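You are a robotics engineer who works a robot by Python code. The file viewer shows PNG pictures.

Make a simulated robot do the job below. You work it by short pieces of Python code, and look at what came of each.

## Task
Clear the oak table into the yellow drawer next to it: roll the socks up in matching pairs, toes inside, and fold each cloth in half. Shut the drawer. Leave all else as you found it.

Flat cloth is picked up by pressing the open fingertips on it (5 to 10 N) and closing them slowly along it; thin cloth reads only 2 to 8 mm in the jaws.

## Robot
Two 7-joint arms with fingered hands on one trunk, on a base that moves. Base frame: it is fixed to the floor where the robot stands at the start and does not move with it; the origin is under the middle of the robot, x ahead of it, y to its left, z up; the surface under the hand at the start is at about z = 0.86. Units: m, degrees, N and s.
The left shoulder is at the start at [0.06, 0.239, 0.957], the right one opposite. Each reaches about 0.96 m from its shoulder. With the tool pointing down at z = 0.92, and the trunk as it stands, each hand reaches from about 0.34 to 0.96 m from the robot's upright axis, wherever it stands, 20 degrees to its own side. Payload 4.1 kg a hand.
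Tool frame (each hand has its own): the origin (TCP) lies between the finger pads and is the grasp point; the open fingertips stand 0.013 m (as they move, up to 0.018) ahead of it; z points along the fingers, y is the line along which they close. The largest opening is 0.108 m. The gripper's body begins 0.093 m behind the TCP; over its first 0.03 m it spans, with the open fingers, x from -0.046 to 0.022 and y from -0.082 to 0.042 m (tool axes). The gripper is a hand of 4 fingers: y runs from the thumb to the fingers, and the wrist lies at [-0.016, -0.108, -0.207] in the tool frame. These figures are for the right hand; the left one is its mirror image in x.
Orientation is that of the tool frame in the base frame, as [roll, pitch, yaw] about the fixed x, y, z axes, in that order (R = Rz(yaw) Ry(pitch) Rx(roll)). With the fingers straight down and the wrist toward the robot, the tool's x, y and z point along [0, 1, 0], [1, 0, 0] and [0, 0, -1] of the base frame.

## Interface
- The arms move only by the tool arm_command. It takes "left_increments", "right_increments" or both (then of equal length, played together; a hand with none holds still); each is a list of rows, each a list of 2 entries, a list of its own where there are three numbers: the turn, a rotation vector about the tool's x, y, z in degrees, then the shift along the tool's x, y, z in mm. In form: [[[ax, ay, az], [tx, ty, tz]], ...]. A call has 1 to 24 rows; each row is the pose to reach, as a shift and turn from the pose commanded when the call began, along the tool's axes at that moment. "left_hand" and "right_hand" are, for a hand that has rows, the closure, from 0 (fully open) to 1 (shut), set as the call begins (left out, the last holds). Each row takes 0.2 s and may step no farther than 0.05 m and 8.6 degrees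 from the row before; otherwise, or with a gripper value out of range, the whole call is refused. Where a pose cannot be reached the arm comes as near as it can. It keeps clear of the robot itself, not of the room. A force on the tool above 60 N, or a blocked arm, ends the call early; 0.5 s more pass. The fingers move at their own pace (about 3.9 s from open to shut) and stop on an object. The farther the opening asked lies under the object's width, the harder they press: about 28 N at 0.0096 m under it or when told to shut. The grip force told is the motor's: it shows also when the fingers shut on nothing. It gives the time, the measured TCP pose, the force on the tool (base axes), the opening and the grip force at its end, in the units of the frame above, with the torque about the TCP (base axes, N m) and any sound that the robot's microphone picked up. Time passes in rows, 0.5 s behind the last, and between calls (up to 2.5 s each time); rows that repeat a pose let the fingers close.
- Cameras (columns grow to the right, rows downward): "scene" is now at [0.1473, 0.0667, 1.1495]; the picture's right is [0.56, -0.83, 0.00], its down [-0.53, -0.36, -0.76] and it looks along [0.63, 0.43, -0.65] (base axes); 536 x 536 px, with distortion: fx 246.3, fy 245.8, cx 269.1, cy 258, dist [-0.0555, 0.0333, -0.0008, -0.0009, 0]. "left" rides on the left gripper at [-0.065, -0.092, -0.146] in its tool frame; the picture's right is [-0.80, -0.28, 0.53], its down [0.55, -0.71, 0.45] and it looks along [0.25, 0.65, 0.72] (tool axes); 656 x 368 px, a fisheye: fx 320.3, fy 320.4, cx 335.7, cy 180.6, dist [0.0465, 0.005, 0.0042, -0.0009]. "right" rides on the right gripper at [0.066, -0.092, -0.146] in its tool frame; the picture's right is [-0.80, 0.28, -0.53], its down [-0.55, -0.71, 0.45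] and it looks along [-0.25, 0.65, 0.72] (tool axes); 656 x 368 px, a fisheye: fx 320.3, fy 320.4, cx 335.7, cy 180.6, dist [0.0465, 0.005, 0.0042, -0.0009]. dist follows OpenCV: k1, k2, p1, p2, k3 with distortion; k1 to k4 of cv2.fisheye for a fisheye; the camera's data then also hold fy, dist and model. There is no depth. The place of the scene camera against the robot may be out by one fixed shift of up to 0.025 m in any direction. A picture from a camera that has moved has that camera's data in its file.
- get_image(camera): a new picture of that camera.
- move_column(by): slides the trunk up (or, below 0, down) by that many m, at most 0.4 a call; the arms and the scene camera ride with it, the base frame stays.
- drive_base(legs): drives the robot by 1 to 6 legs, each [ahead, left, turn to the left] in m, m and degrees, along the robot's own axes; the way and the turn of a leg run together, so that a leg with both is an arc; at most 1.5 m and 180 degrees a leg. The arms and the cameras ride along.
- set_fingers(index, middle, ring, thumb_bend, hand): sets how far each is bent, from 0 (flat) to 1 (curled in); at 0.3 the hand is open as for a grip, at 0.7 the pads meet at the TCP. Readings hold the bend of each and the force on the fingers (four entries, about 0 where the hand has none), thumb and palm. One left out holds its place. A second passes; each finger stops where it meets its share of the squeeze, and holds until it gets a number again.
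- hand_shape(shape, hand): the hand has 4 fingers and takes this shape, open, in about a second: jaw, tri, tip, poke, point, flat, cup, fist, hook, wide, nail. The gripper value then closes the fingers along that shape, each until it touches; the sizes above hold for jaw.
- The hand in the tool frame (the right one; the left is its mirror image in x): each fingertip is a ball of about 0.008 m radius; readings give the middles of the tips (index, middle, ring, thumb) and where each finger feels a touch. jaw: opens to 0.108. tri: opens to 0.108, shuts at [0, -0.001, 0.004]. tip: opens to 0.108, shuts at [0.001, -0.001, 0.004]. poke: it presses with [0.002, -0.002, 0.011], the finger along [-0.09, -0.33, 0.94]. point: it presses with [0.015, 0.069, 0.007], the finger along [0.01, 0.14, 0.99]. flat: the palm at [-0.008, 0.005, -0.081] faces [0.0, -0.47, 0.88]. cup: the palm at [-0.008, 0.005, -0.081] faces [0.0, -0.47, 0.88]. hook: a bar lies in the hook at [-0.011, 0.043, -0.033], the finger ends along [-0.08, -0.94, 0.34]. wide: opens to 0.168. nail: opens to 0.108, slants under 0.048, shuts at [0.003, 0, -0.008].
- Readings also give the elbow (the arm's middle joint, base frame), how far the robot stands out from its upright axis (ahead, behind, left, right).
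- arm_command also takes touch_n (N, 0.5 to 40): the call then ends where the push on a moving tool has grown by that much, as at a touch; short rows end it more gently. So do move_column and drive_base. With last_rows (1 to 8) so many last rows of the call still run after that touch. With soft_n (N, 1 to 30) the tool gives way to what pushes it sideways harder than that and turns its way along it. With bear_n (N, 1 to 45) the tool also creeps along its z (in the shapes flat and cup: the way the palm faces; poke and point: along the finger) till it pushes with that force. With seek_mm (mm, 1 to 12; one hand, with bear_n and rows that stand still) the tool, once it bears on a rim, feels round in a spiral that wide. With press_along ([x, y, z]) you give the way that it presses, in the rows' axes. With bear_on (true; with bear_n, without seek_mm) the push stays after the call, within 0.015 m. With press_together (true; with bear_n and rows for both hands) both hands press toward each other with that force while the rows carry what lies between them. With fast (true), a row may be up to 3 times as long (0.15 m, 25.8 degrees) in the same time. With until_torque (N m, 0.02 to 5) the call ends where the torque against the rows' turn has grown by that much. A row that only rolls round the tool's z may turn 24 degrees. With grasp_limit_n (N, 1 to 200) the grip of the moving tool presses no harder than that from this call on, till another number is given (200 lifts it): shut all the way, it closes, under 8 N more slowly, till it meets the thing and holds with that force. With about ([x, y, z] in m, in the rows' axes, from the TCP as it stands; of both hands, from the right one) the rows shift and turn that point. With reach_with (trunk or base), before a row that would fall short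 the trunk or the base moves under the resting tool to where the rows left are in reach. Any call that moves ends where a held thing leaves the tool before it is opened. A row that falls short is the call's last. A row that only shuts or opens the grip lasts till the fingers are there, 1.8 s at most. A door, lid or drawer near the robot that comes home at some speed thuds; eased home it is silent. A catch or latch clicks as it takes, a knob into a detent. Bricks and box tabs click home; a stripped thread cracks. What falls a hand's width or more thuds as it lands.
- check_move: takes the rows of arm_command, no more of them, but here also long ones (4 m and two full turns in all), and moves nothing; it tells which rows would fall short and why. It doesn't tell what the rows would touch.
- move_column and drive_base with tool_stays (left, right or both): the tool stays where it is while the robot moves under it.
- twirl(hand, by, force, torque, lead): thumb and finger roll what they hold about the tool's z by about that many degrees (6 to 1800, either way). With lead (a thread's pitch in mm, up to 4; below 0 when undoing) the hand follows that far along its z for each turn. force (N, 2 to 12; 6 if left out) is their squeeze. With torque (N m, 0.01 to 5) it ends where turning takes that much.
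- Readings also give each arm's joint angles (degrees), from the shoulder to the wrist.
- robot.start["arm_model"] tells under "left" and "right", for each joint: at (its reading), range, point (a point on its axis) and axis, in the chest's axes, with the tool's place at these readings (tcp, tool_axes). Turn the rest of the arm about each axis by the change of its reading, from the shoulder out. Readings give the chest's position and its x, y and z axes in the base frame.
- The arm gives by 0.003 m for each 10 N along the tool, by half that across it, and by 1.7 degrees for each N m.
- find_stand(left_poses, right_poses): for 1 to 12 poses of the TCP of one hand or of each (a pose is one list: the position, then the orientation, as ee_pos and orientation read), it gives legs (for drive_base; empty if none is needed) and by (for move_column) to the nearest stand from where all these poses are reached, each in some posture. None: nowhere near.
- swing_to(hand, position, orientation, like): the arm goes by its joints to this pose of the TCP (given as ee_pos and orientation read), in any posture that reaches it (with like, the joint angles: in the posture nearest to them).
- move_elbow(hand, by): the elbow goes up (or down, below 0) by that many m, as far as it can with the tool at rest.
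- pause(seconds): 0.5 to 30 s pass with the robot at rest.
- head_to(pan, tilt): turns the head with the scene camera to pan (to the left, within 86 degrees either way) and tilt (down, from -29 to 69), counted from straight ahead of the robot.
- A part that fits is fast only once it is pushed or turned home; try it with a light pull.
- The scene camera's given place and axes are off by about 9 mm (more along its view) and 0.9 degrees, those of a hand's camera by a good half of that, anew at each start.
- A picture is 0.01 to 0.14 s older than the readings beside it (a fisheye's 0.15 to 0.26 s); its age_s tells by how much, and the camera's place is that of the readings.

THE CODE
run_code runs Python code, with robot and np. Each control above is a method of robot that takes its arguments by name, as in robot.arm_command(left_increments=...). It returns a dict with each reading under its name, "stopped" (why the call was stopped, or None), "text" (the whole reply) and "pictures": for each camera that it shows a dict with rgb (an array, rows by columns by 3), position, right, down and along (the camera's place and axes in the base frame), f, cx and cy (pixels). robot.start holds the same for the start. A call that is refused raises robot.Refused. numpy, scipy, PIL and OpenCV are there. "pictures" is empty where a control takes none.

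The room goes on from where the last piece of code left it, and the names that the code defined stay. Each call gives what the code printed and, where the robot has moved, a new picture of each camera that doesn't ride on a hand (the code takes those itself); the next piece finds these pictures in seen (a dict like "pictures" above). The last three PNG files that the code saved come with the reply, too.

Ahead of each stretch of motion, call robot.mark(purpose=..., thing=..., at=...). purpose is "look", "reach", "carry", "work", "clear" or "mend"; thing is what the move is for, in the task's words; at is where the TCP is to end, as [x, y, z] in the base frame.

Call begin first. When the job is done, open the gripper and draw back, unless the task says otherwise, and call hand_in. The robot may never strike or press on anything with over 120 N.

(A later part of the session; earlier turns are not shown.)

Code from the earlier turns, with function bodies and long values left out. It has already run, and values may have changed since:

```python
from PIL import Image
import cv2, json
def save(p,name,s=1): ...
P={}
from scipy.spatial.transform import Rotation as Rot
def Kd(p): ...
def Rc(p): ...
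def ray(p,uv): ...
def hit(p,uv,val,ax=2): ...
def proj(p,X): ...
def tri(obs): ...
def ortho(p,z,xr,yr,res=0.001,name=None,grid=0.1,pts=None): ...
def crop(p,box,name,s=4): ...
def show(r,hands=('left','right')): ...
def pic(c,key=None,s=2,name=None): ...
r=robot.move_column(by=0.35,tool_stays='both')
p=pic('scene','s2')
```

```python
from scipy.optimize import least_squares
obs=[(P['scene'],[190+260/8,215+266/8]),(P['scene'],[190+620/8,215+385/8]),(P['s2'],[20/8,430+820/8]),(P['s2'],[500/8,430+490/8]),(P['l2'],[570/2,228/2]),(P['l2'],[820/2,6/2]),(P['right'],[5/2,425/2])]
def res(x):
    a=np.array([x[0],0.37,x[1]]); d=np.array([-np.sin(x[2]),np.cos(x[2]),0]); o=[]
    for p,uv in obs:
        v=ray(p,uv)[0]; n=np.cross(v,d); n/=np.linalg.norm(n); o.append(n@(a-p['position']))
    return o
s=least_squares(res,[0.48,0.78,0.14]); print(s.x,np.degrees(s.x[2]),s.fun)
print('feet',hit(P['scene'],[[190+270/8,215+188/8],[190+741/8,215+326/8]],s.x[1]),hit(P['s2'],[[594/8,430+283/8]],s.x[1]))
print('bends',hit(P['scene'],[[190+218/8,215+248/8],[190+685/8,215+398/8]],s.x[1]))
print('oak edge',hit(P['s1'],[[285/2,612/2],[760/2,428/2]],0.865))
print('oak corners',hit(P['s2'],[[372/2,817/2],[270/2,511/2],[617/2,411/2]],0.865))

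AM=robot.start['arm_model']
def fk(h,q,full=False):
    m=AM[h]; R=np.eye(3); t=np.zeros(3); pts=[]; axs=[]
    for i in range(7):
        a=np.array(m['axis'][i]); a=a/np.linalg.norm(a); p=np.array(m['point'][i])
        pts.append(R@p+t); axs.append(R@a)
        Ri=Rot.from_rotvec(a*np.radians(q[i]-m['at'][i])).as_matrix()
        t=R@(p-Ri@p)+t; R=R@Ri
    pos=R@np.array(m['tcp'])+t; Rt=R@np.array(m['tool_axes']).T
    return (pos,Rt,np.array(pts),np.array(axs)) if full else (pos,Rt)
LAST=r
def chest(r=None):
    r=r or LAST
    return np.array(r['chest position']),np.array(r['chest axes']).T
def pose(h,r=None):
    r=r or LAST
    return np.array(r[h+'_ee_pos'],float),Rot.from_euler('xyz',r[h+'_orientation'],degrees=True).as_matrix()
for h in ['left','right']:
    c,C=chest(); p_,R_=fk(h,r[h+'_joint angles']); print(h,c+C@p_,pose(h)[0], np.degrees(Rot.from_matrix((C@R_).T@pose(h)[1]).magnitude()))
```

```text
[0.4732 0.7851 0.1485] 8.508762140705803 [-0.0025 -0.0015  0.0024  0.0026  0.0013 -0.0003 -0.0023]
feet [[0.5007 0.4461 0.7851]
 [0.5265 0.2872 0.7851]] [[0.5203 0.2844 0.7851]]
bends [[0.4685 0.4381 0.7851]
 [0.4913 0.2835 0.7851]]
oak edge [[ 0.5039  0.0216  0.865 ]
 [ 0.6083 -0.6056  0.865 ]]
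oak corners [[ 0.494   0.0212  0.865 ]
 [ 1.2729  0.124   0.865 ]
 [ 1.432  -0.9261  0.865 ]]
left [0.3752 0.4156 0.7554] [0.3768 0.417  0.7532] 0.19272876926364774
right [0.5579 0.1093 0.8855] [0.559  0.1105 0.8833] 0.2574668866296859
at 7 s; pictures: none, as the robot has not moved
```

```python
TH=np.radians(9.0); O=np.array([0.497,0.021,0.0])
U=np.array([np.cos(TH),np.sin(TH),0]); V=np.array([-np.sin(TH),np.cos(TH),0]); Z=np.array([0,0,1.])
def T(u,v,z): return O+u*U+v*V+z*Z
def toT(X):
    X=np.array(X,float); d=X-O; return np.stack([d@U,d@V,X[...,2]],-1)
def Rz(d): return Rot.from_euler('z',d,degrees=True).as_matrix()
def Rax(a,d): a=np.array(a,float); return Rot.from_rotvec(a/np.linalg.norm(a)*np.radians(d)).as_matrix()
R0=np.array([[0,1,0],[1,0,0],[0,0,-1.]]).T
def RT(yaw=0,pitch=0,roll=0):
    # yaw: heading of tool y from table u (deg, left +); pitch: fingers lifted forward about tool x; roll about tool y
    return Rz(np.degrees(TH)+yaw)@R0@Rax([1,0,0],-pitch)@Rax([0,1,0],roll)
def ik(h,p,R,q0,c,C,it=60,center=0.0):
    pl=C.T@(p-c); Rl=C.T@R; q=np.array(q0,float); rg=np.array(AM[h]['range'])
    for k in range(it):
        pos,Rt,pts,axs=fk(h,q,True)
        e=np.r_[pl-pos,0.3*Rot.from_matrix(Rl@Rt.T).as_rotvec()]
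        J=np.vstack([np.cross(axs,pos-pts).T,0.3*axs.T])
        mid=rg.mean(1); half=(rg[:,1]-rg[:,0])/2; xn=(q-mid)/half
        w=1/(1+20*np.abs(xn)**12)
        Jw=J*w; Ji=(w[:,None]*Jw.T)@np.linalg.inv(Jw@Jw.T+1e-4*np.eye(6))
        dq=Ji@e
        if center and k<it-10: dq+=(np.eye(7)-Ji@J)@(-center*xn**5)
        n=np.abs(dq).max(); dq*=min(1,0.3/max(n,1e-9))
        q=np.clip(q+np.degrees(dq),rg[:,0]+1,rg[:,1]-1)
        if not center and np.linalg.norm(e)<2e-4: break
    pos,Rt=fk(h,q); err=np.linalg.norm(np.r_[pl-pos,0.3*Rot.from_matrix(Rl@Rt.T).as_rotvec()])
    return q,err
def margin(h,q): rg=np.array(AM[h]['range']); return np.minimum(q-rg[:,0],rg[:,1]-q).min()
def stand(u,v,z=1.303,yaw=0): return T(u,v,z),Rz(np.degrees(TH)+yaw)
def track(h,poses,q0,cC,center=0.3,verbose=True):
    q=np.array(q0,float); out=[]
    for p,R in poses:
        q,e=ik(h,p,R,q,*cC,it=40,center=center); out.append(q)
        el=cC[0]+cC[1]@fk(h,q,True)[2][3]
        if verbose: print(np.round(toT(p),3),np.round(q),'err %.4f'%e,'m %.0f'%margin(h,q),'elbow',np.round(toT(el),2))
    return out
print(RT(0,60)[:,2],toT([0.4745,0.362,0.785]),toT([0,0,0]))
cC=stand(-0.42,-0.235)
for q0 in [r['left_joint angles'],[-23,49,-3,108,37,-41,13]]:
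    print('left'); track('left',[(T(-0.05,0.39,0.755),RT(-9,0)),(T(-0.04,0.35,0.8),RT(0,30)),(T(0.03,0.34,0.785),RT(0,60)),(T(-0.15,0.34,0.785),RT(0,60)),(T(-0.33,0.34,0.785),RT(0,60)),(T(-0.1,0.2,1.0),RT(0,20)),(T(0.1,-0.05,0.87),RT(0,0)),(T(0.35,-0.05,0.87),RT(0,0))],q0,cC)
for q0 in [r['right_joint angles'],[30,30,-30,100,0,-60,0]]:
    print('right'); track('right',[(T(0.0,-0.2,1.0),RT(0,0)),(T(0.1,-0.42,0.87),RT(0,0)),(T(0.35,-0.42,0.87),RT(0,0))],q0,cC)
```

```text
[ 0.8554  0.1355 -0.5   ] [0.0311 0.3403 0.785 ] [-0.4942  0.057   0.    ]
left
[-0.05   0.39   0.755] [  37.   86. -104.   74. -129.  -21. -136.] err 0.0000 m 35 elbow [-0.24  0.37  1.28]
[-0.04  0.35  0.8 ] [ -30.   67.  -10.   85. -143.  -19. -152.] err 0.0000 m 20 elbow [-0.46  0.35  1.17]
[0.03  0.34  0.785] [ -13.   50.  -17.   57. -145.  -56. -158.] err 0.0000 m 14 elbow [-0.4   0.29  1.06]
[-0.15   0.34   0.785] [ -33.   50.  -12.   63. -146.  -69. -158.] err 0.0000 m 14 elbow [-0.52  0.28  1.09]
[-0.33   0.34   0.785] [ -43.   49.  -18.   51. -142.  -91. -156.] err 0.0000 m 16 elbow [-0.57  0.26  1.12]
[-0.1  0.2  1. ] [ -58.   62.   33.  137. -136.   27. -153.] err 0.0000 m 7 elbow [-0.58  0.31  1.24]
[ 0.1  -0.05  0.87] [  66.   57.  -92.  117. -152.   64.  -84.] err 0.0000 m 12 elbow [-0.04  0.24  1.26]
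[ 0.35 -0.05  0.87] [  77.   39. -101.   59. -113.   33. -121.] err 0.0000 m 46 elbow [0.03 0.13 1.27]
left
[-0.05   0.39   0.755] [-22.  68. -16.  94.  71. -20. -10.] err 0.0000 m 44 elbow [-0.42  0.35  1.16]
[-0.04  0.35  0.8 ] [-34.  49.  -2. 102.  49.   4.  -2.] err 0.0000 m 32 elbow [-0.52  0.28  1.09]
[0.03  0.34  0.785] [-17.  45. -22.  74.  46.  50.   1.] err 0.0000 m 49 elbow [-0.43  0.27  1.03]
[-0.15   0.34   0.785] [-33.  54. -34.  81.  55.  71.  -5.] err 0.0000 m 33 elbow [-0.51  0.29  1.1 ]
[-0.33   0.34   0.785] [-44.  51. -39.  69.  50.  91.   0.] err 0.0000 m 22 elbow [-0.58  0.27  1.12]
[-0.1  0.2  1. ] [-62. 141. -14. 143. 134.  76. -25.] err 0.0792 m 1 elbow [-0.18  0.29  1.48]
[ 0.1  -0.05  0.87] [-65. 146.  35. 128. 163.  47. -29.] err 0.2727 m 1 elbow [-0.13  0.25  1.48]
[ 0.35 -0.05  0.87] [-65. 146.  35.  96. 163.  24. -15.] err 0.4000 m 1 elbow [-0.13  0.25  1.48]
right
[ 0.  -0.2  1. ] [ 109.   18. -106.  121. -122.   76.  -45.] err 0.0000 m 23 elbow [ 0.03 -0.41  1.44]
[ 0.1  -0.42  0.87] [  69.   56.  -95.  117. -152.   64.  -82.] err 0.0000 m 12 elbow [-0.04 -0.71  1.27]
[ 0.35 -0.42  0.87] [  77.   38. -101.   59. -114.   34. -121.] err 0.0000 m 46 elbow [ 0.03 -0.6   1.27]
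right
[ 0.  -0.2  1. ] [   4.  -22.  -48.  122.  -41. -107.   25.] err 0.0000 m 1 elbow [-0.31 -0.31  0.96]
[ 0.1  -0.42  0.87] [  5.  15. -28. 120.  -4. -86.  33.] err 0.0000 m 24 elbow [-0.29 -0.56  0.93]
[ 0.35 -0.42  0.87] [ 39.  18. -31.  73.  14. -66.  36.] err 0.0000 m 41 elbow [-0.08 -0.55  1.04]
at 7 s; pictures: none, as the robot has not moved
```

```python
from scipy.spatial.transform import Slerp
from scipy.interpolate import PchipInterpolator, CubicSpline
CMD={h:None for h in ('left','right')}
def dense(p0,R0_,wps,smooth=True,N=200):
    ps=np.array([p0]+[w[0] for w in wps]); Rs=Rot.from_matrix(np.array([R0_]+[w[1] for w in wps]))
    return ps,Rs
def plan(paths,step=0.04,astep=7.0,n=None,smooth=True,start=None,ease=True):
    # paths: {hand:[(p,R),...]} ; returns {hand:[(p,R) per row]}
    data={}
    same=len(set(len(w) for w in paths.values()))==1
    segs={}
    for h,w in paths.items():
        p0,Ra=(start[h] if start and h in start else pose(h))
        ps=np.array([p0]+[x[0] for x in w]); Rs=Rot.from_matrix(np.array([Ra]+[x[1] for x in w]))
        d=np.linalg.norm(np.diff(ps,axis=0),axis=1)/step; a=np.degrees((Rs[:-1].inv()*Rs[1:]).magnitude())/astep
        segs[h]=np.maximum(np.maximum(d,a),1e-3); data[h]=(ps,Rs)
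    if same:
        m=np.max(list(segs.values()),axis=0); segs={h:m for h in segs}
    tot=max(s.sum() for s in segs.values()); N=n or max(1,int(np.ceil(tot)))
    while True:
        out={}; ok=True
        for h,(ps,Rs) in data.items():
            k=np.r_[0,np.cumsum(segs[h])]; k/=k[-1]; t=np.linspace(0,1,N+1)
            if ease and N>=4: t=0.75*t+0.25*(0.5-0.5*np.cos(np.pi*t))
            t=np.clip(t,0,1)
            if smooth and len(ps)>2:
                loc=toT(ps); L=PchipInterpolator(k,loc)(t); pp=np.array([T(*x) for x in L])
            else: pp=np.stack([np.interp(t,k,ps[:,i]) for i in range(3)],1)
            RR=Slerp(k,Rs)(t)
            if np.linalg.norm(np.diff(pp,axis=0),axis=1).max()>0.049 or np.degrees((RR[:-1].inv()*RR[1:]).magnitude()).max()>8.4: ok=False
            out[h]=list(zip(pp[1:],RR.as_matrix()[1:]))
        if ok: return out
        N+=1
def rows(h,seq,start=None):
    p0,Ra=start or pose(h)
    return [[np.round(np.degrees(Rot.from_matrix(Ra.T@R).as_rotvec()),3).tolist(),np.round(1000*Ra.T@(p-p0),2).tolist()] for p,R in seq]
def check(seqs):
    N=len(next(iter(seqs.values()))); idx=np.unique(np.round(np.linspace(0,N-1,min(N,24))).astype(int))
    kw={h+'_increments':rows(h,[s[i] for i in idx]) for h,s in seqs.items()}
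    t=robot.check_move(**kw)['text']; print('check:',t[:900]); return t
def run(seqs,hands=None,quiet=False,start=None,**kw):
    global LAST
    N=len(next(iter(seqs.values()))); nch=int(np.ceil(N/24)); b=np.round(np.linspace(0,N,nch+1)).astype(int)
    st={h:(start[h] if start and h in start else pose(h)) for h in seqs}
    for i in range(nch):
        a={h+'_increments':rows(h,s[b[i]:b[i+1]],st[h]) for h,s in seqs.items()}
        if hands and i==0:
            for h,v in hands.items(): a[h+'_hand']=float(v)
        LAST=robot.arm_command(**a,**kw)
        for h,s in seqs.items(): st[h]=s[b[i+1]-1]; CMD[h]=s[b[i+1]-1] if not LAST['stopped'] else None
        if LAST['stopped']: break
    if not quiet: showT(LAST,list(seqs))
    return LAST
def go(left=None,right=None,hands=None,step=0.04,astep=7.0,n=None,smooth=True,hold=0,start=None,ease=True,dry=False,**kw):
    paths={h:w for h,w in (('left',left),('right',right)) if w}
    seqs=plan(paths,step,astep,n,smooth,start,ease)
    for h in seqs: seqs[h]+= [seqs[h][-1]]*hold
    if dry: print('rows',len(next(iter(seqs.values())))); check(seqs); return seqs
    return run(seqs,hands,start=start,**kw)
def showT(r=None,hands=('left','right')):
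    r=r or LAST; b=r['robot x, y, heading']
    print('t',r['time_s'],'stopped:',r['stopped'],'base uv',toT([b[0],b[1],0])[:2],'hd',b[2],'chest z',r['chest position'][2])
    for h in hands:
        F=np.array(r[h+'_wrist_force']); 
        print(' ',h,'uvz',toT(r[h+'_ee_pos']),r[h+'_orientation'],'F',np.round([F@U,F@V,F[2]],1),'gap',r[h+'_finger_gap'],'grip',r[h+'_grip_force'],'ff',r[h+'_finger forces'])
        print('     q',r[h+'_joint angles'],'elbow',np.round(toT(r[h+'_elbow']),2),'bend',r[h+'_bend'])
    known=set(robot.start.keys())
    ex=[l for l in r['text'].split('\n') if l.split(':')[0] not in known]
    if ex: print('  extra:',ex)
def mark(purpose,thing,at): robot.mark(purpose=purpose,thing=thing,at=[float(x) for x in np.round(at,3)])
L=[(T(-0.075,0.37,0.78),RT(-5,25)),(T(-0.04,0.335,0.826),RT(0,60))]
Rr=[(np.array([0.53,0.03,0.99]),RT(-9,0)),(np.array([0.47,-0.22,1.03]),RT(-9,0))]
s=go(L,Rr,dry=True)
```

```text
rows 11
check: left hand would fall short: row 8, 9, 10, 11 (row 8: joint 5, 7 at its end (1 is at the shoulder); short by 0.006 m and 3.0 degrees; another posture of the arm reaches the last pose; with reach_with the robot looks for a place from which the rows are in reach)
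left fingertips at the last pose, as now bent (base frame): [[0.439, 0.341, 0.878], [0.436, 0.36, 0.878], [0.43, 0.377, 0.881], [0.374, 0.347, 0.774]]
right fingertips at the last pose, as now bent (base frame): [[0.53, -0.212, 1.027], [0.531, -0.231, 1.027], [0.531, -0.249, 1.031], [0.408, -0.228, 1.028]]
at 7 s; pictures: scene
```

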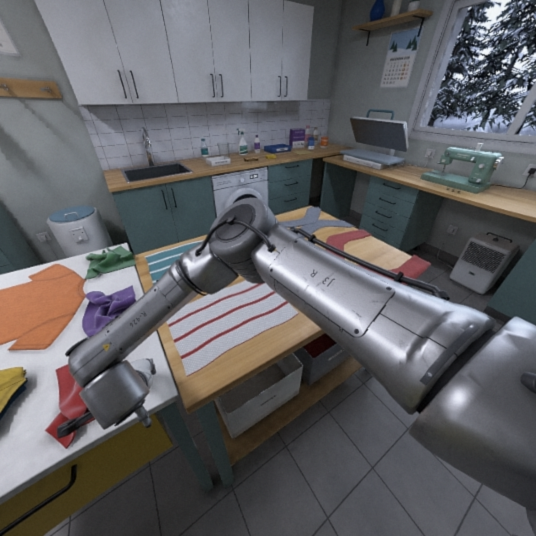

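```python
mark("reach","striped cloth",Rr[-1][0])
go(right=Rr)
def leg_to(u,v,yaw=0,frm=None):
    b=frm or LAST['robot x, y, heading']; tgt=T(u,v,0)[:2]; d=tgt-np.array(b[:2]); hd=np.radians(b[2]); dth=(TH+np.radians(yaw)-hd+np.pi)%(2*np.pi)-np.pi
    loc=np.array([[np.cos(hd),np.sin(hd)],[-np.sin(hd),np.cos(hd)]])@d
    if abs(dth)>1e-4:
        A=np.array([[np.sin(dth),-(1-np.cos(dth))],[1-np.cos(dth),np.sin(dth)]])/dth; loc=np.linalg.solve(A,loc)
    return [float(round(loc[0],4)),float(round(loc[1],4)),float(round(np.degrees(dth),2))]
mark("reach","yellow drawer",LAST['left_ee_pos'])
lg=leg_to(-0.43,-0.235); print(lg)
LAST=robot.drive_base(legs=[lg],tool_stays='left'); showT(); print(LAST['stands out'])
p=pic('scene','s3')
s=go([(T(-0.075,0.37,0.78),RT(-5,25)),(T(-0.04,0.335,0.826),RT(0,60)),(T(0.031,0.335,0.785),RT(0,60)),(T(-0.33,0.335,0.785),RT(0,60))],dry=True)
```

```text
t 10.6 stopped: None base uv [-0.4944  0.0599] hd -0.0 chest z 1.3041
  right uvz [-0.0656 -0.2355  1.0311] [-180.0, -0.1, 90.1] F [-1.  -0.4 -1.6] gap 0.1078 grip 0.0 ff [0.1, 0.0, 0.1, 0.0, 0.0, 0.0]
     q [105.8, 68.2, -118.5, 137.5, -137.7, 59.1, -70.9] elbow [-0.23 -0.47  1.47] bend [0.3, 0.3, 0.3, 0.3]
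  extra: ["right joints allow a turn about the tool's z of: [300.0, -70.0]"]
[0.0874, -0.2892, 9.0]
t 14.1 stopped: None base uv [-0.4702 -0.077 ] hd 4.0 chest z 1.3037
  left uvz [-0.056   0.4112  0.7535] [-179.8, 0.1, 90.1] F [-0.4  1.1  1.1] gap 0.1075 grip 0.1 ff [0.1, 0.0, 0.0, 0.1, 0.1, 0.1]
     q [-16.4, 74.9, -27.0, 92.0, -116.3, 12.2, -172.4] elbow [-0.39  0.52  1.19] bend [0.3, 0.3, 0.3, 0.3]
  right uvz [-0.0214 -0.3368  1.0306] [-180.0, 0.0, 94.2] F [-0.6 -0.1  0. ] gap 0.1078 grip 0.1 ff [0.1, 0.0, 0.0, 0.0, 0.0, 0.0]
     q [105.8, 68.2, -118.5, 137.6, -137.7, 59.2, -70.9] elbow [-0.16 -0.59  1.47] bend [0.3, 0.3, 0.3, 0.3]
  extra: ['cut short: leg 1']
[0.55, 0.29, 0.69, 0.56]
rows 30
check: every row is in reach
left fingertips at the last pose, as now bent (base frame): [[0.153, 0.295, 0.837], [0.15, 0.314, 0.837], [0.144, 0.331, 0.84], [0.088, 0.301, 0.732]]
at 14 s; pictures: scene, scene.png
```

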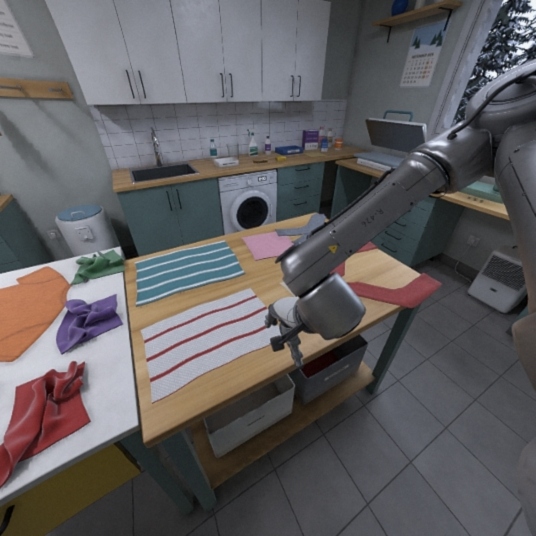

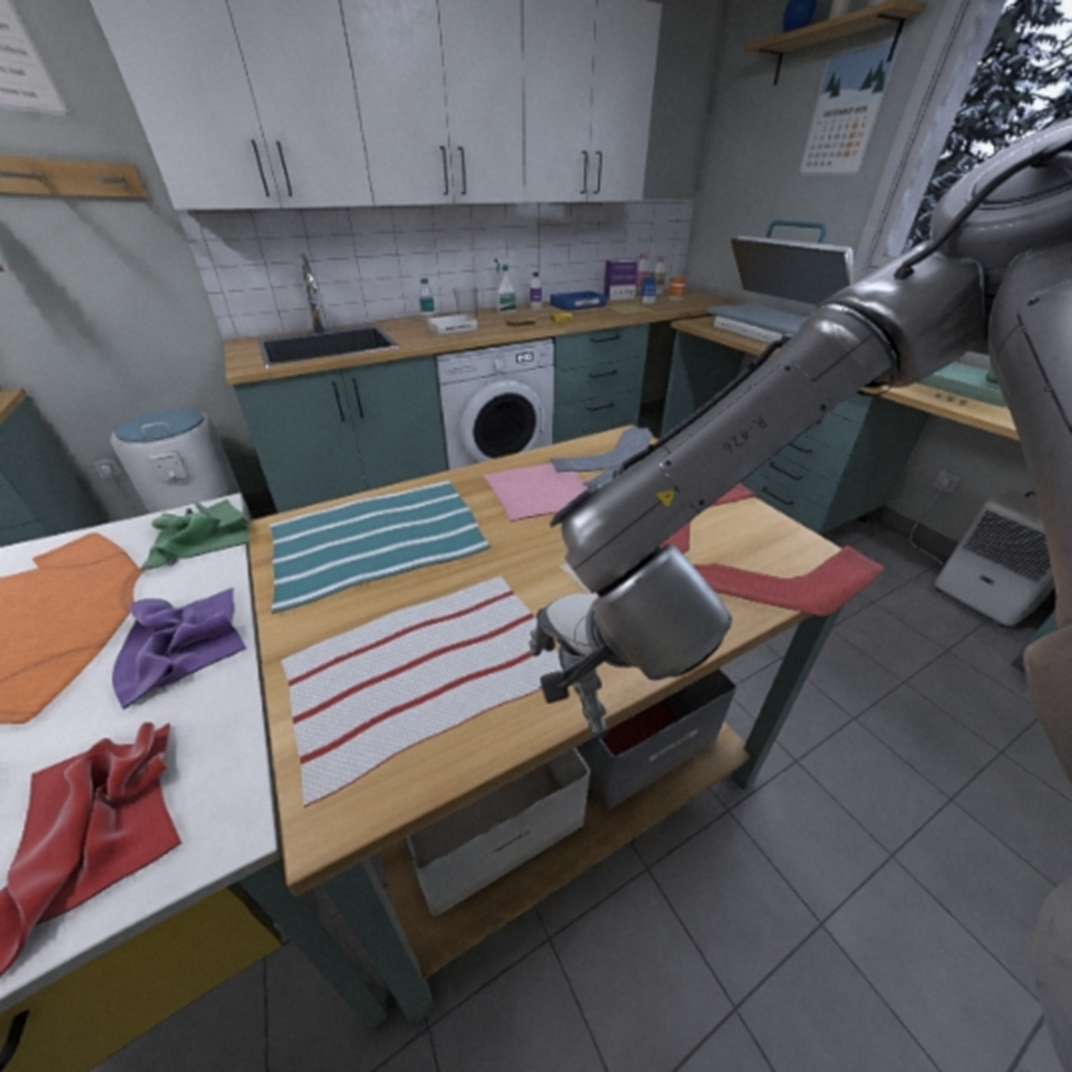

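```python
mark("reach","yellow drawer handle",T(-0.04,0.335,0.826))
go([(T(-0.075,0.37,0.78),RT(-5,25)),(T(-0.04,0.335,0.826),RT(0,60))],hands={'left':0.5})
lg=leg_to(-0.43,-0.235); print(lg)
if not LAST['stopped']:
    LAST=robot.drive_base(legs=[lg],tool_stays='left'); showT(); print(LAST['stands out'],LAST['left_fingertips'])
    mark("look","yellow drawer handle",T(-0.04,0.335,0.826))
    LAST=robot.head_to(pan=30,tilt=50)
p=pic('scene','s4'); p=pic('left','l4')
```

```text
t 16.9 stopped: None base uv [-0.4702 -0.077 ] hd 4.0 chest z 1.3037
  left uvz [-0.0409  0.3346  0.8276] [120.0, 0.1, 99.0] F [-1.1 -0.4  1.1] gap 0.0537 grip 0.0 ff [0.0, 0.0, 0.0, 0.0, 0.0, 0.0]
     q [-33.4, 33.5, 1.3, 92.4, -152.9, -36.6, -171.6] elbow [-0.55  0.37  1.03] bend [0.5, 0.5, 0.5, 0.5]
  extra: ["left joints allow a turn about the tool's z of: [10.0, -60.0]"]
[0.0471, -0.1562, 5.0]
t 20.6 stopped: None base uv [-0.4262 -0.2325] hd 8.8 chest z 1.3037
  left uvz [-0.0394  0.3328  0.8276] [119.9, 0.1, 98.9] F [-0.8 -1.3  0.2] gap 0.0539 grip 0.2 ff [0.0, 0.0, 0.0, 0.1, 0.0, 0.0]
     q [-29.1, 47.7, 0.7, 75.1, -154.9, -48.7, -153.9] elbow [-0.5   0.28  1.07] bend [0.5, 0.5, 0.5, 0.5]
  right uvz [ 0.039  -0.4571  1.0309] [180.0, -0.1, 99.0] F [-1.   0.4 -1.1] gap 0.1078 grip 0.0 ff [0.0, 0.1, 0.0, 0.1, 0.0, 0.1]
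     q [105.8, 68.2, -118.5, 137.5, -137.7, 59.1, -70.9] elbow [-0.08 -0.72  1.47] bend [0.3, 0.3, 0.3, 0.3]
[0.55, 0.29, 0.7, 0.56] [[-0.0099, 0.035, 0.004], [0.0098, 0.0355, 0.0046], [0.0265, 0.0352, 0.0002], [0.003, -0.0346, 0.0027]]
at 22 s; pictures: scene, scene.png, left.png
```

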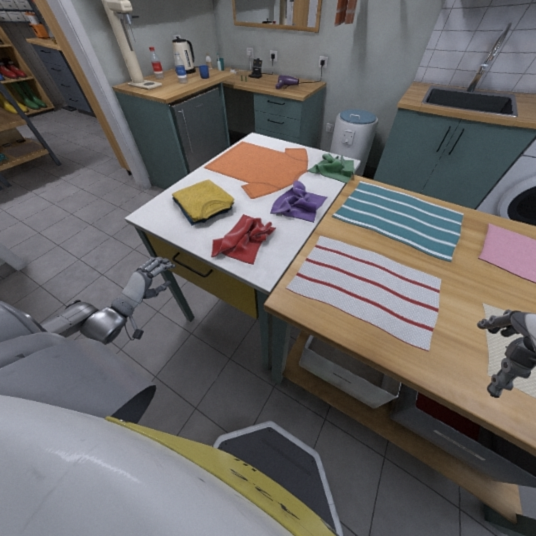

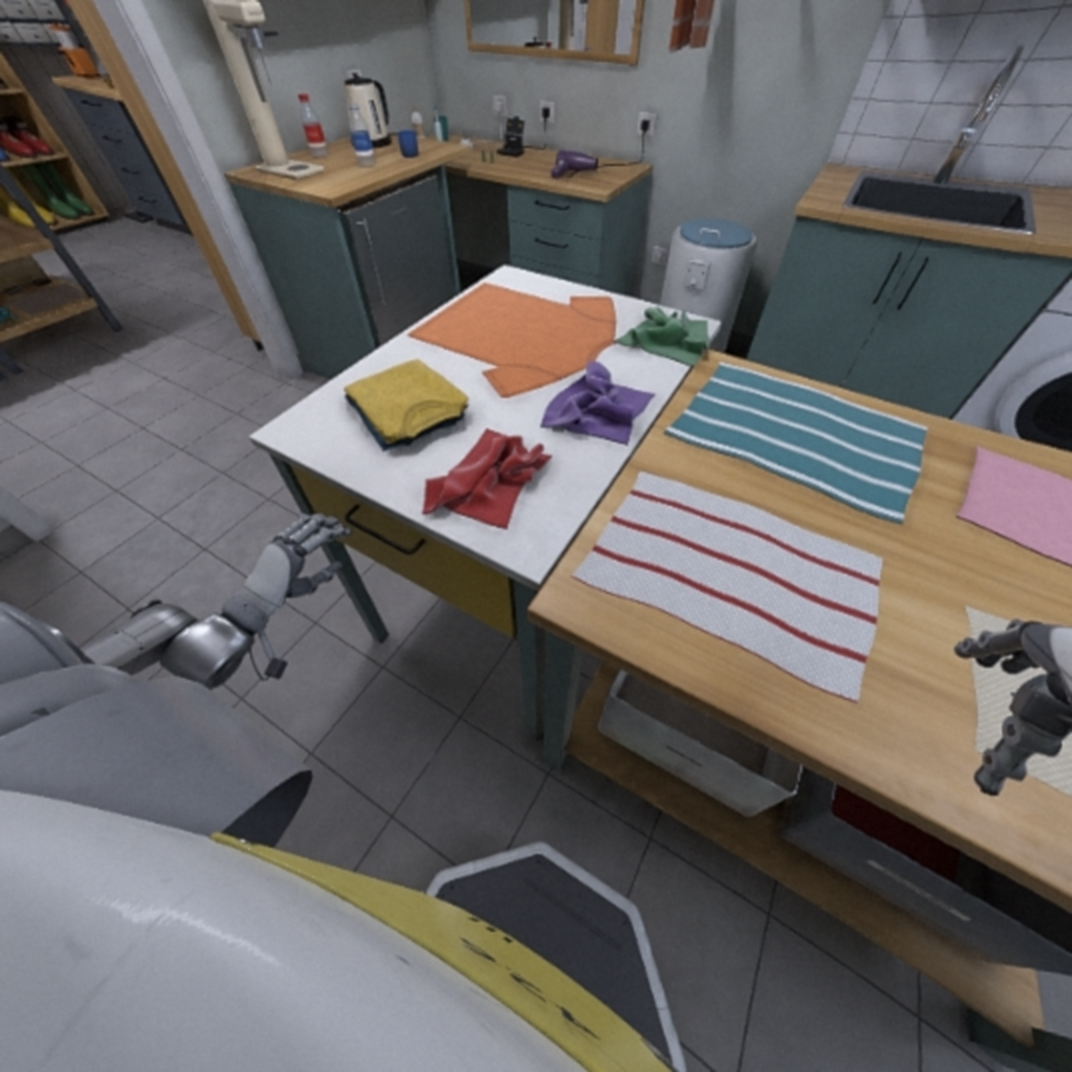

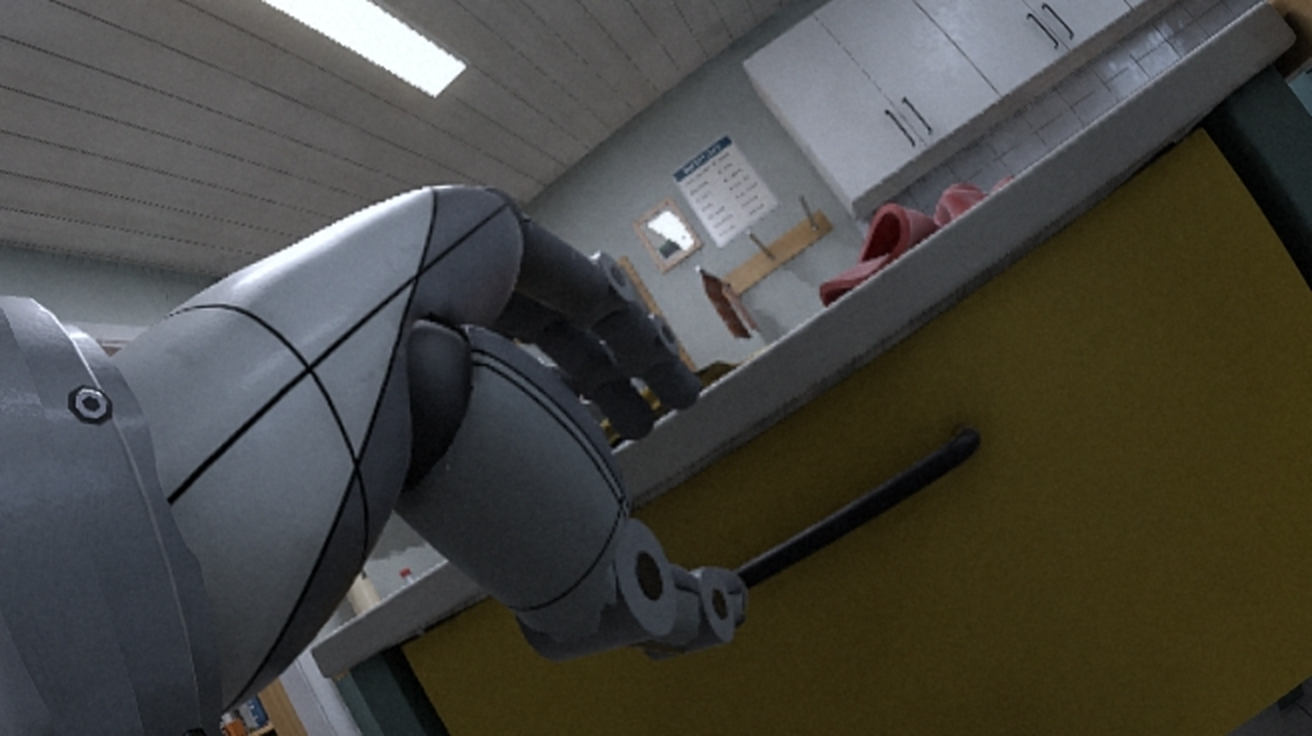

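```python
def tips(h,r=None):
    r=r or LAST; p,R=pose(h,r); return p+np.array(r[h+'_fingertips'])@R.T
def overlay(p,X,name,s=2,box=None,col=(0,255,0)):
    im=Image.fromarray(p['rgb']); 
    if box: im=im.crop(box)
    x0,y0=(box[:2] if box else (0,0))
    im=np.array(im.resize((im.width*s,im.height*s),Image.BICUBIC))
    for q in proj(p,X):
        if q[0]>-1e3: cv2.circle(im,(int(round((q[0]-x0+0.5)*s-0.5)),int(round((q[1]-y0+0.5)*s-0.5))),2,col,-1)
    Image.fromarray(im).save(name)
X=[T(0.031,v,0.785) for v in np.arange(0.26,0.43,0.02)]+[T(0.04,v,0.86) for v in np.arange(0.02,0.66,0.04)]+list(tips('left'))+list(tips('right'))
overlay(P['l4'],X,'a.png'); overlay(P['s4'],X,'b.png',5,(110,220,290,330)); overlay(P['s4'],X,'c.png',6,(450,290,536,410))
obs=[(P['l2'],[570/2,228/2]),(P['l2'],[820/2,6/2]),(P['l4'],[760/2,570/2]),(P['l4'],[940/2,461/2]),(P['right'],[5/2,425/2])]
s=least_squares(res,[0.48,0.78,0.14]); print(toT([s.x[0],0.37,s.x[1]]),np.degrees(s.x[2]),s.fun)
print(toT(hit(P['s4'],[[540/2,843/2],[635/2,905/2]],0.25)))
```

```text
[0.0314 0.3484 0.7842] 10.396606641089454 [ 0.      0.0005  0.0001 -0.0005 -0.0002]
[[-0.1787 -0.124   0.25  ]
 [-0.1756 -0.3403  0.25  ]]
at 22 s; pictures: a.png, b.png, c.png
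```

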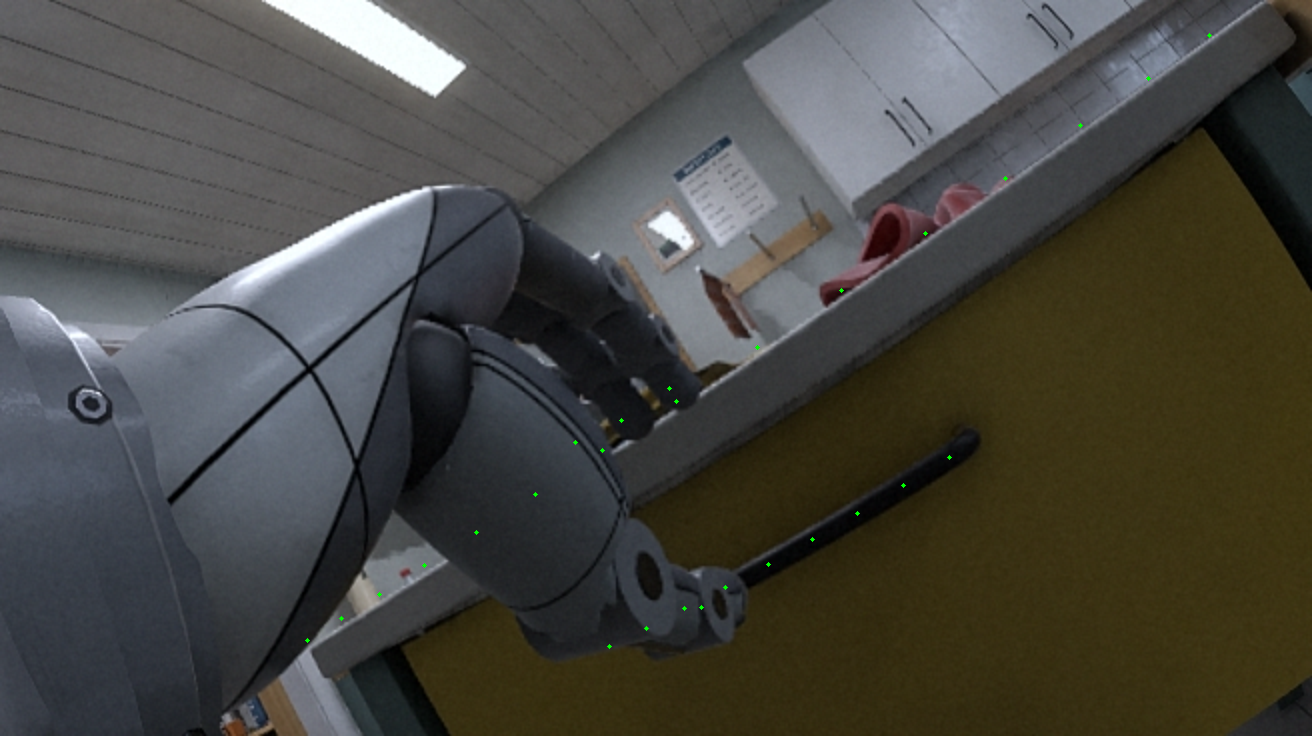

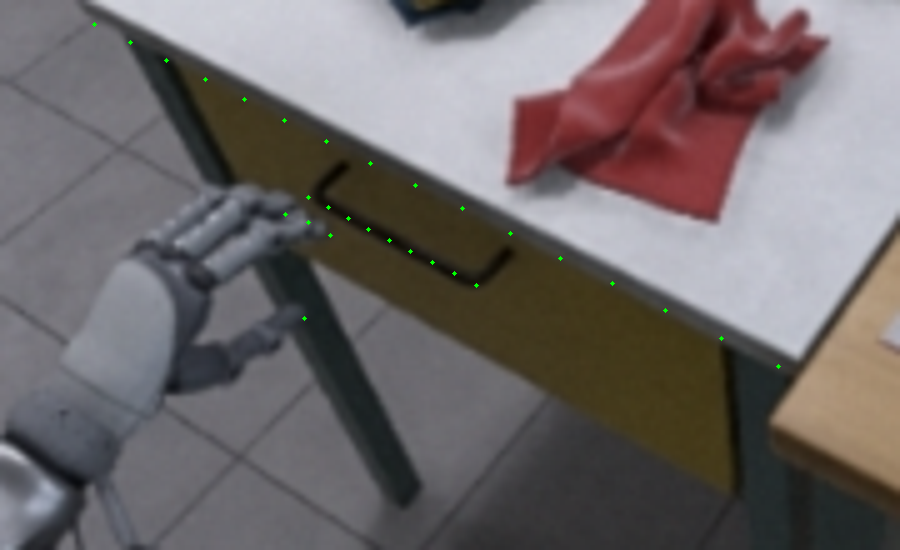

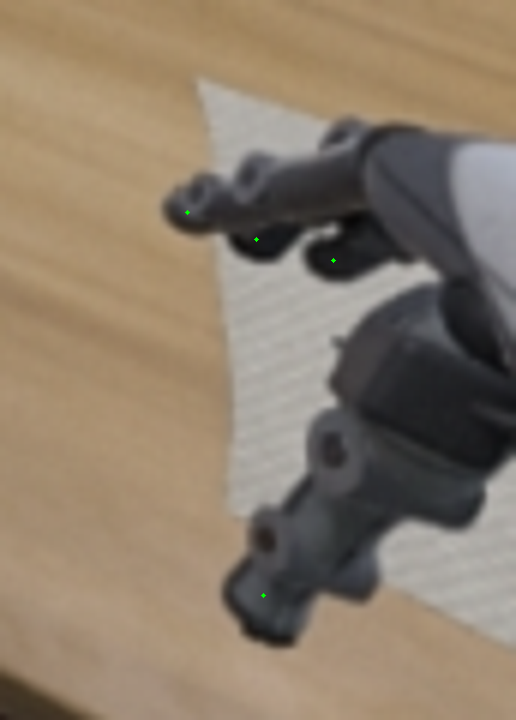

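```python
g=T(0.035,0.335,0.7825)
mark("reach","yellow drawer handle",g)
go([(T(-0.002,0.335,0.80),RT(0,65))],hands={'left':0.65},step=0.02)
go([(g,RT(0,65))],step=0.01,touch_n=8)
p=pic('left','l5')
if not LAST['stopped']:
    go([(g,RT(0,65))],hands={'left':1.0},n=1,hold=5)
    p=pic('left','l6',name='left2.png')
```

```text
t 23.4 stopped: None base uv [-0.4263 -0.2323] hd 8.8 chest z 1.3036
  left uvz [-0.0022  0.3347  0.8006] [114.8, 0.1, 98.7] F [-1.7  0.7  0.4] gap 0.0362 grip 0.0 ff [0.1, 0.0, 0.0, 0.1, 0.0, 0.0]
     q [-18.4, 46.2, -7.1, 60.8, -152.1, -59.0, -155.7] elbow [-0.44  0.28  1.04] bend [0.58, 0.57, 0.56, 0.56]
  extra: ["left joints allow a turn about the tool's z of: [30.0, -80.0]"]
t 26.0 stopped: None base uv [-0.4262 -0.2323] hd 8.8 chest z 1.3029
  left uvz [0.0349 0.3355 0.782 ] [115.2, -0.2, 99.3] F [-0.7 -0.3  0.5] gap 0.0374 grip 0.1 ff [0.0, 0.0, 0.0, 0.1, 0.0, 0.1]
     q [-11.3, 45.8, -12.1, 53.3, -150.3, -60.1, -156.5] elbow [-0.4   0.27  1.03] bend [0.56, 0.56, 0.56, 0.56]
  extra: ["left joints allow a turn about the tool's z of: [30.0, -80.0]"]
t 27.7 stopped: None base uv [-0.4262 -0.2323] hd 8.8 chest z 1.3029
  left uvz [0.0347 0.3343 0.7832] [115.0, 0.2, 99.2] F [ 0.2 -0.4  1.8] gap 0.0085 grip 4.8 ff [0.8, 0.5, 1.2, 0.0, 0.8, 0.1]
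     q [-11.4, 45.7, -12.1, 53.6, -150.1, -60.1, -156.3] elbow [-0.4   0.27  1.03] bend [0.67, 0.66, 0.66, 0.67]
  extra: ['left_mean force: [-0.27, -0.54, 1.9]', 'left_touch: [[-0.0088, 0.0064, 0.0027], [0.0099, 0.0066, 0.0029], [0.027, 0.0065, 0.001], [-0.0011, -0.0034, 0.0016]]', 'right_mean force: [-0.84, -0.18, -1.21]', "left joints allow a turn about the tool's z of: [30.0, -80.0]"]
at 28 s; pictures: scene, left.png, left2.png
```

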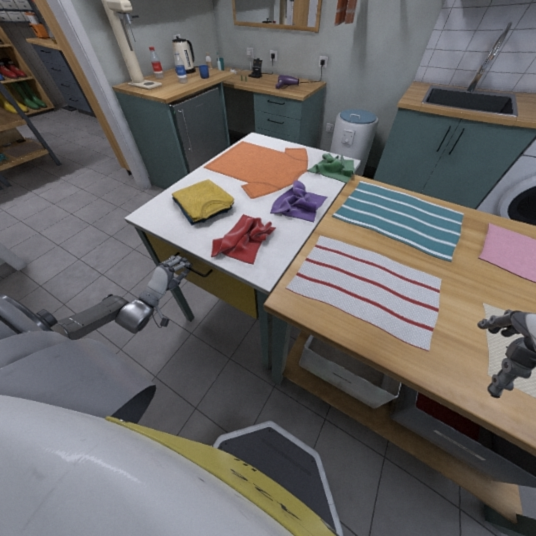

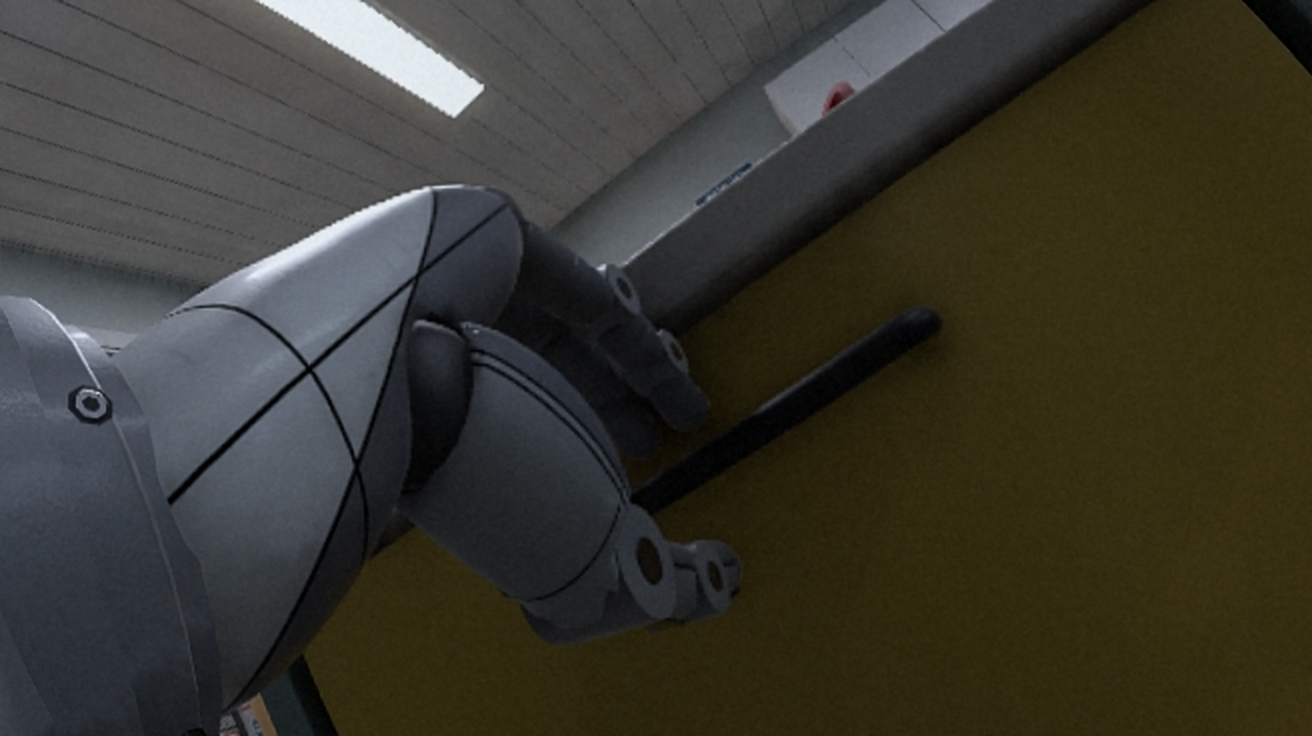

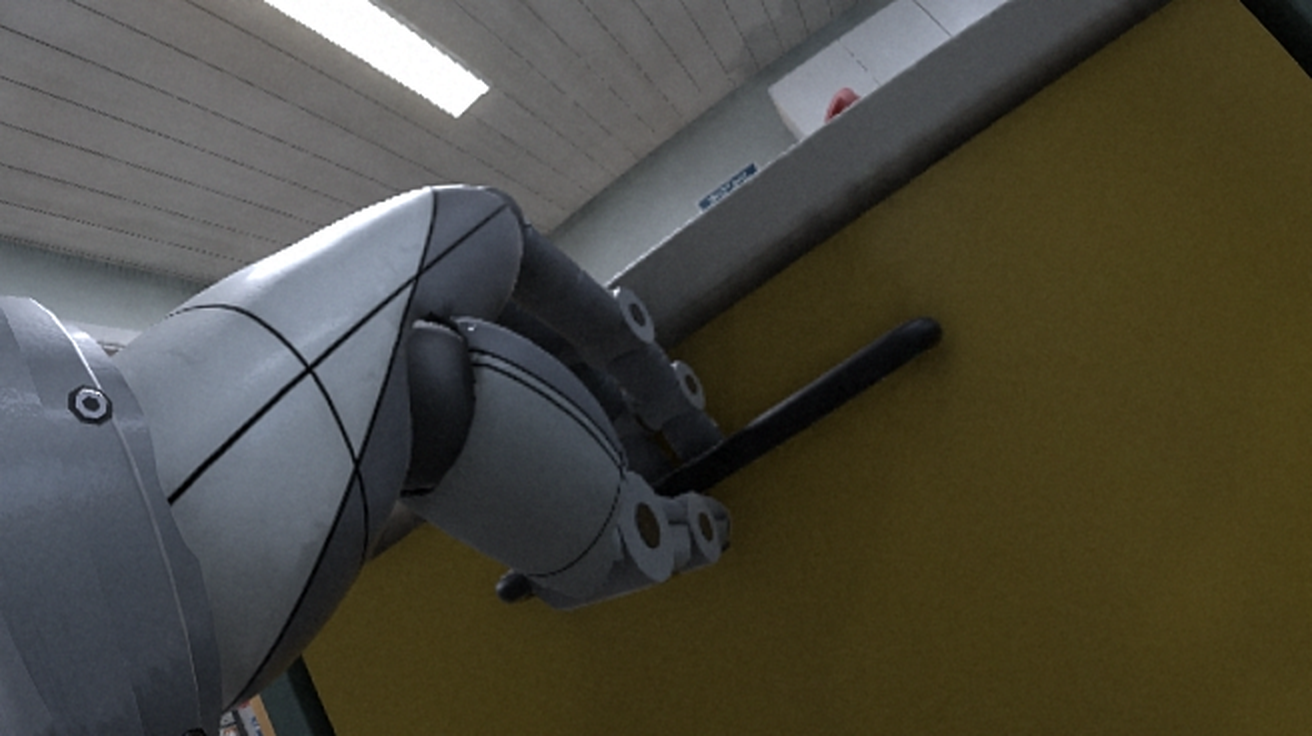

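```python
p0,Ra=pose('left')
mark("work","yellow drawer",p0-0.24*U)
go([(p0-0.24*U,Ra)],step=0.014,soft_n=6)
print(LAST['text'].split('\n')[-3:])
p=pic('scene','s5')
```

```text
t 31.8 stopped: None base uv [-0.4262 -0.2323] hd 8.8 chest z 1.3029
  left uvz [-0.2016  0.3358  0.7823] [114.9, -0.3, 98.9] F [8.3 0.1 0.8] gap 0.0058 grip 27.6 ff [13.9, 8.1, 4.8, 0.0, 22.8, 0.1]
     q [-34.8, 46.2, -10.2, 57.4, -148.0, -79.4, -156.5] elbow [-0.54  0.26  1.08] bend [0.67, 0.67, 0.67, 0.68]
  extra: ['left_touch: [[-0.0057, 0.007, 0.0035], [0.0091, 0.0069, 0.003], [0.0288, 0.0074, 0.0015], [-0.0011, -0.0024, 0.0029]]', "left joints allow a turn about the tool's z of: [30.0, -360.0]"]
['chest position: [0.1124, -0.2764, 1.3029]', 'chest axes: [[0.9879, 0.1553, -0.0024], [-0.1553, 0.9879, -0.001], [0.0022, 0.0014, 1.0]]', 'head pan, tilt: [30.1, 49.9]']
at 32 s; pictures: scene, scene.png
```

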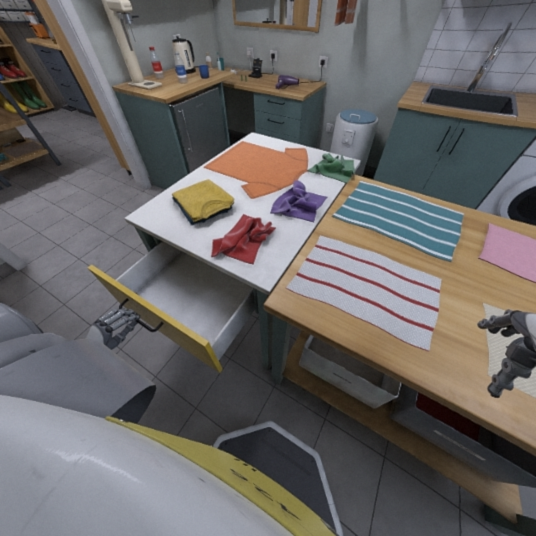

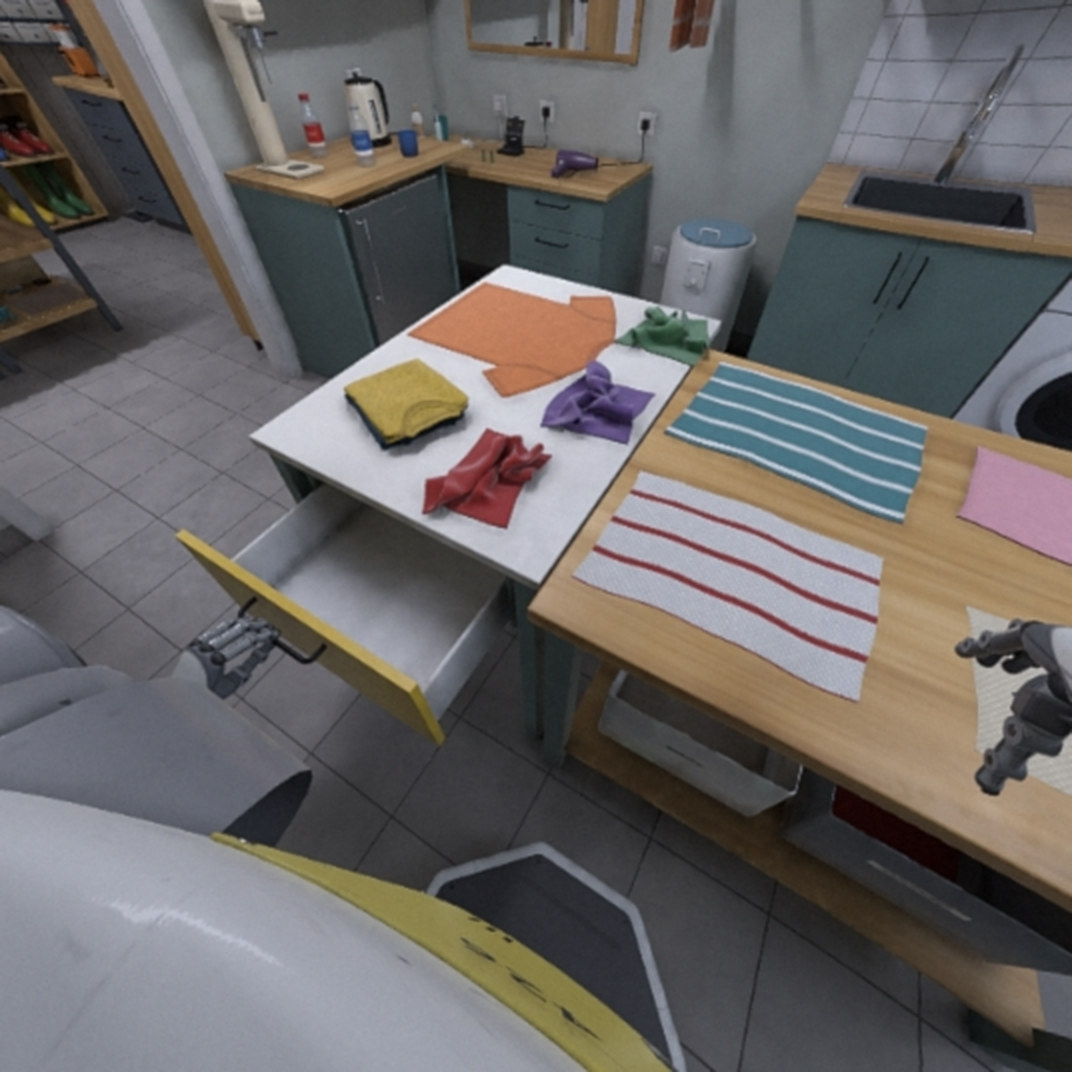

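```python
p0,Ra=pose('left')
mark("work","yellow drawer",p0-0.2*U)
s=go([(p0-0.2*U,Ra)],step=0.012,ease=False,dry=True)
go([(p0-0.2*U,Ra)],step=0.012,ease=False,touch_n=8)
p=pic('scene','s6')
```

```text
rows 17
check: every row is in reach
left fingertips at the last pose, as now bent (base frame): [[0.054, 0.284, 0.792], [0.052, 0.299, 0.791], [0.046, 0.317, 0.793], [0.043, 0.287, 0.774]]
t 35.9 stopped: stopped in row 8 (left hand): the force on the tool changed by as much as was asked; the commanded pose now lies on the row's line, as far along as the tool got base uv [-0.4264 -0.2323] hd 8.9 chest z 1.303
  left uvz [-0.2836  0.3365  0.785 ] [114.7, -0.1, 99.0] F [-3.4  3.7  6.6] gap 0.0011 grip 19.6 ff [0.0, 0.0, 0.0, 0.1, 0.1, 0.1]
     q [-39.8, 44.9, -10.1, 52.6, -148.6, -88.6, -154.3] elbow [-0.57  0.25  1.09] bend [0.67, 0.72, 0.71, 0.77]
  extra: ["left joints allow a turn about the tool's z of: [20.0, -360.0]", "stopped in row 8 (left hand): the force on the tool changed by as much as was asked; the commanded pose now lies on the row's line, as far along as the tool got"]
at 36 s; pictures: scene, scene.png
```

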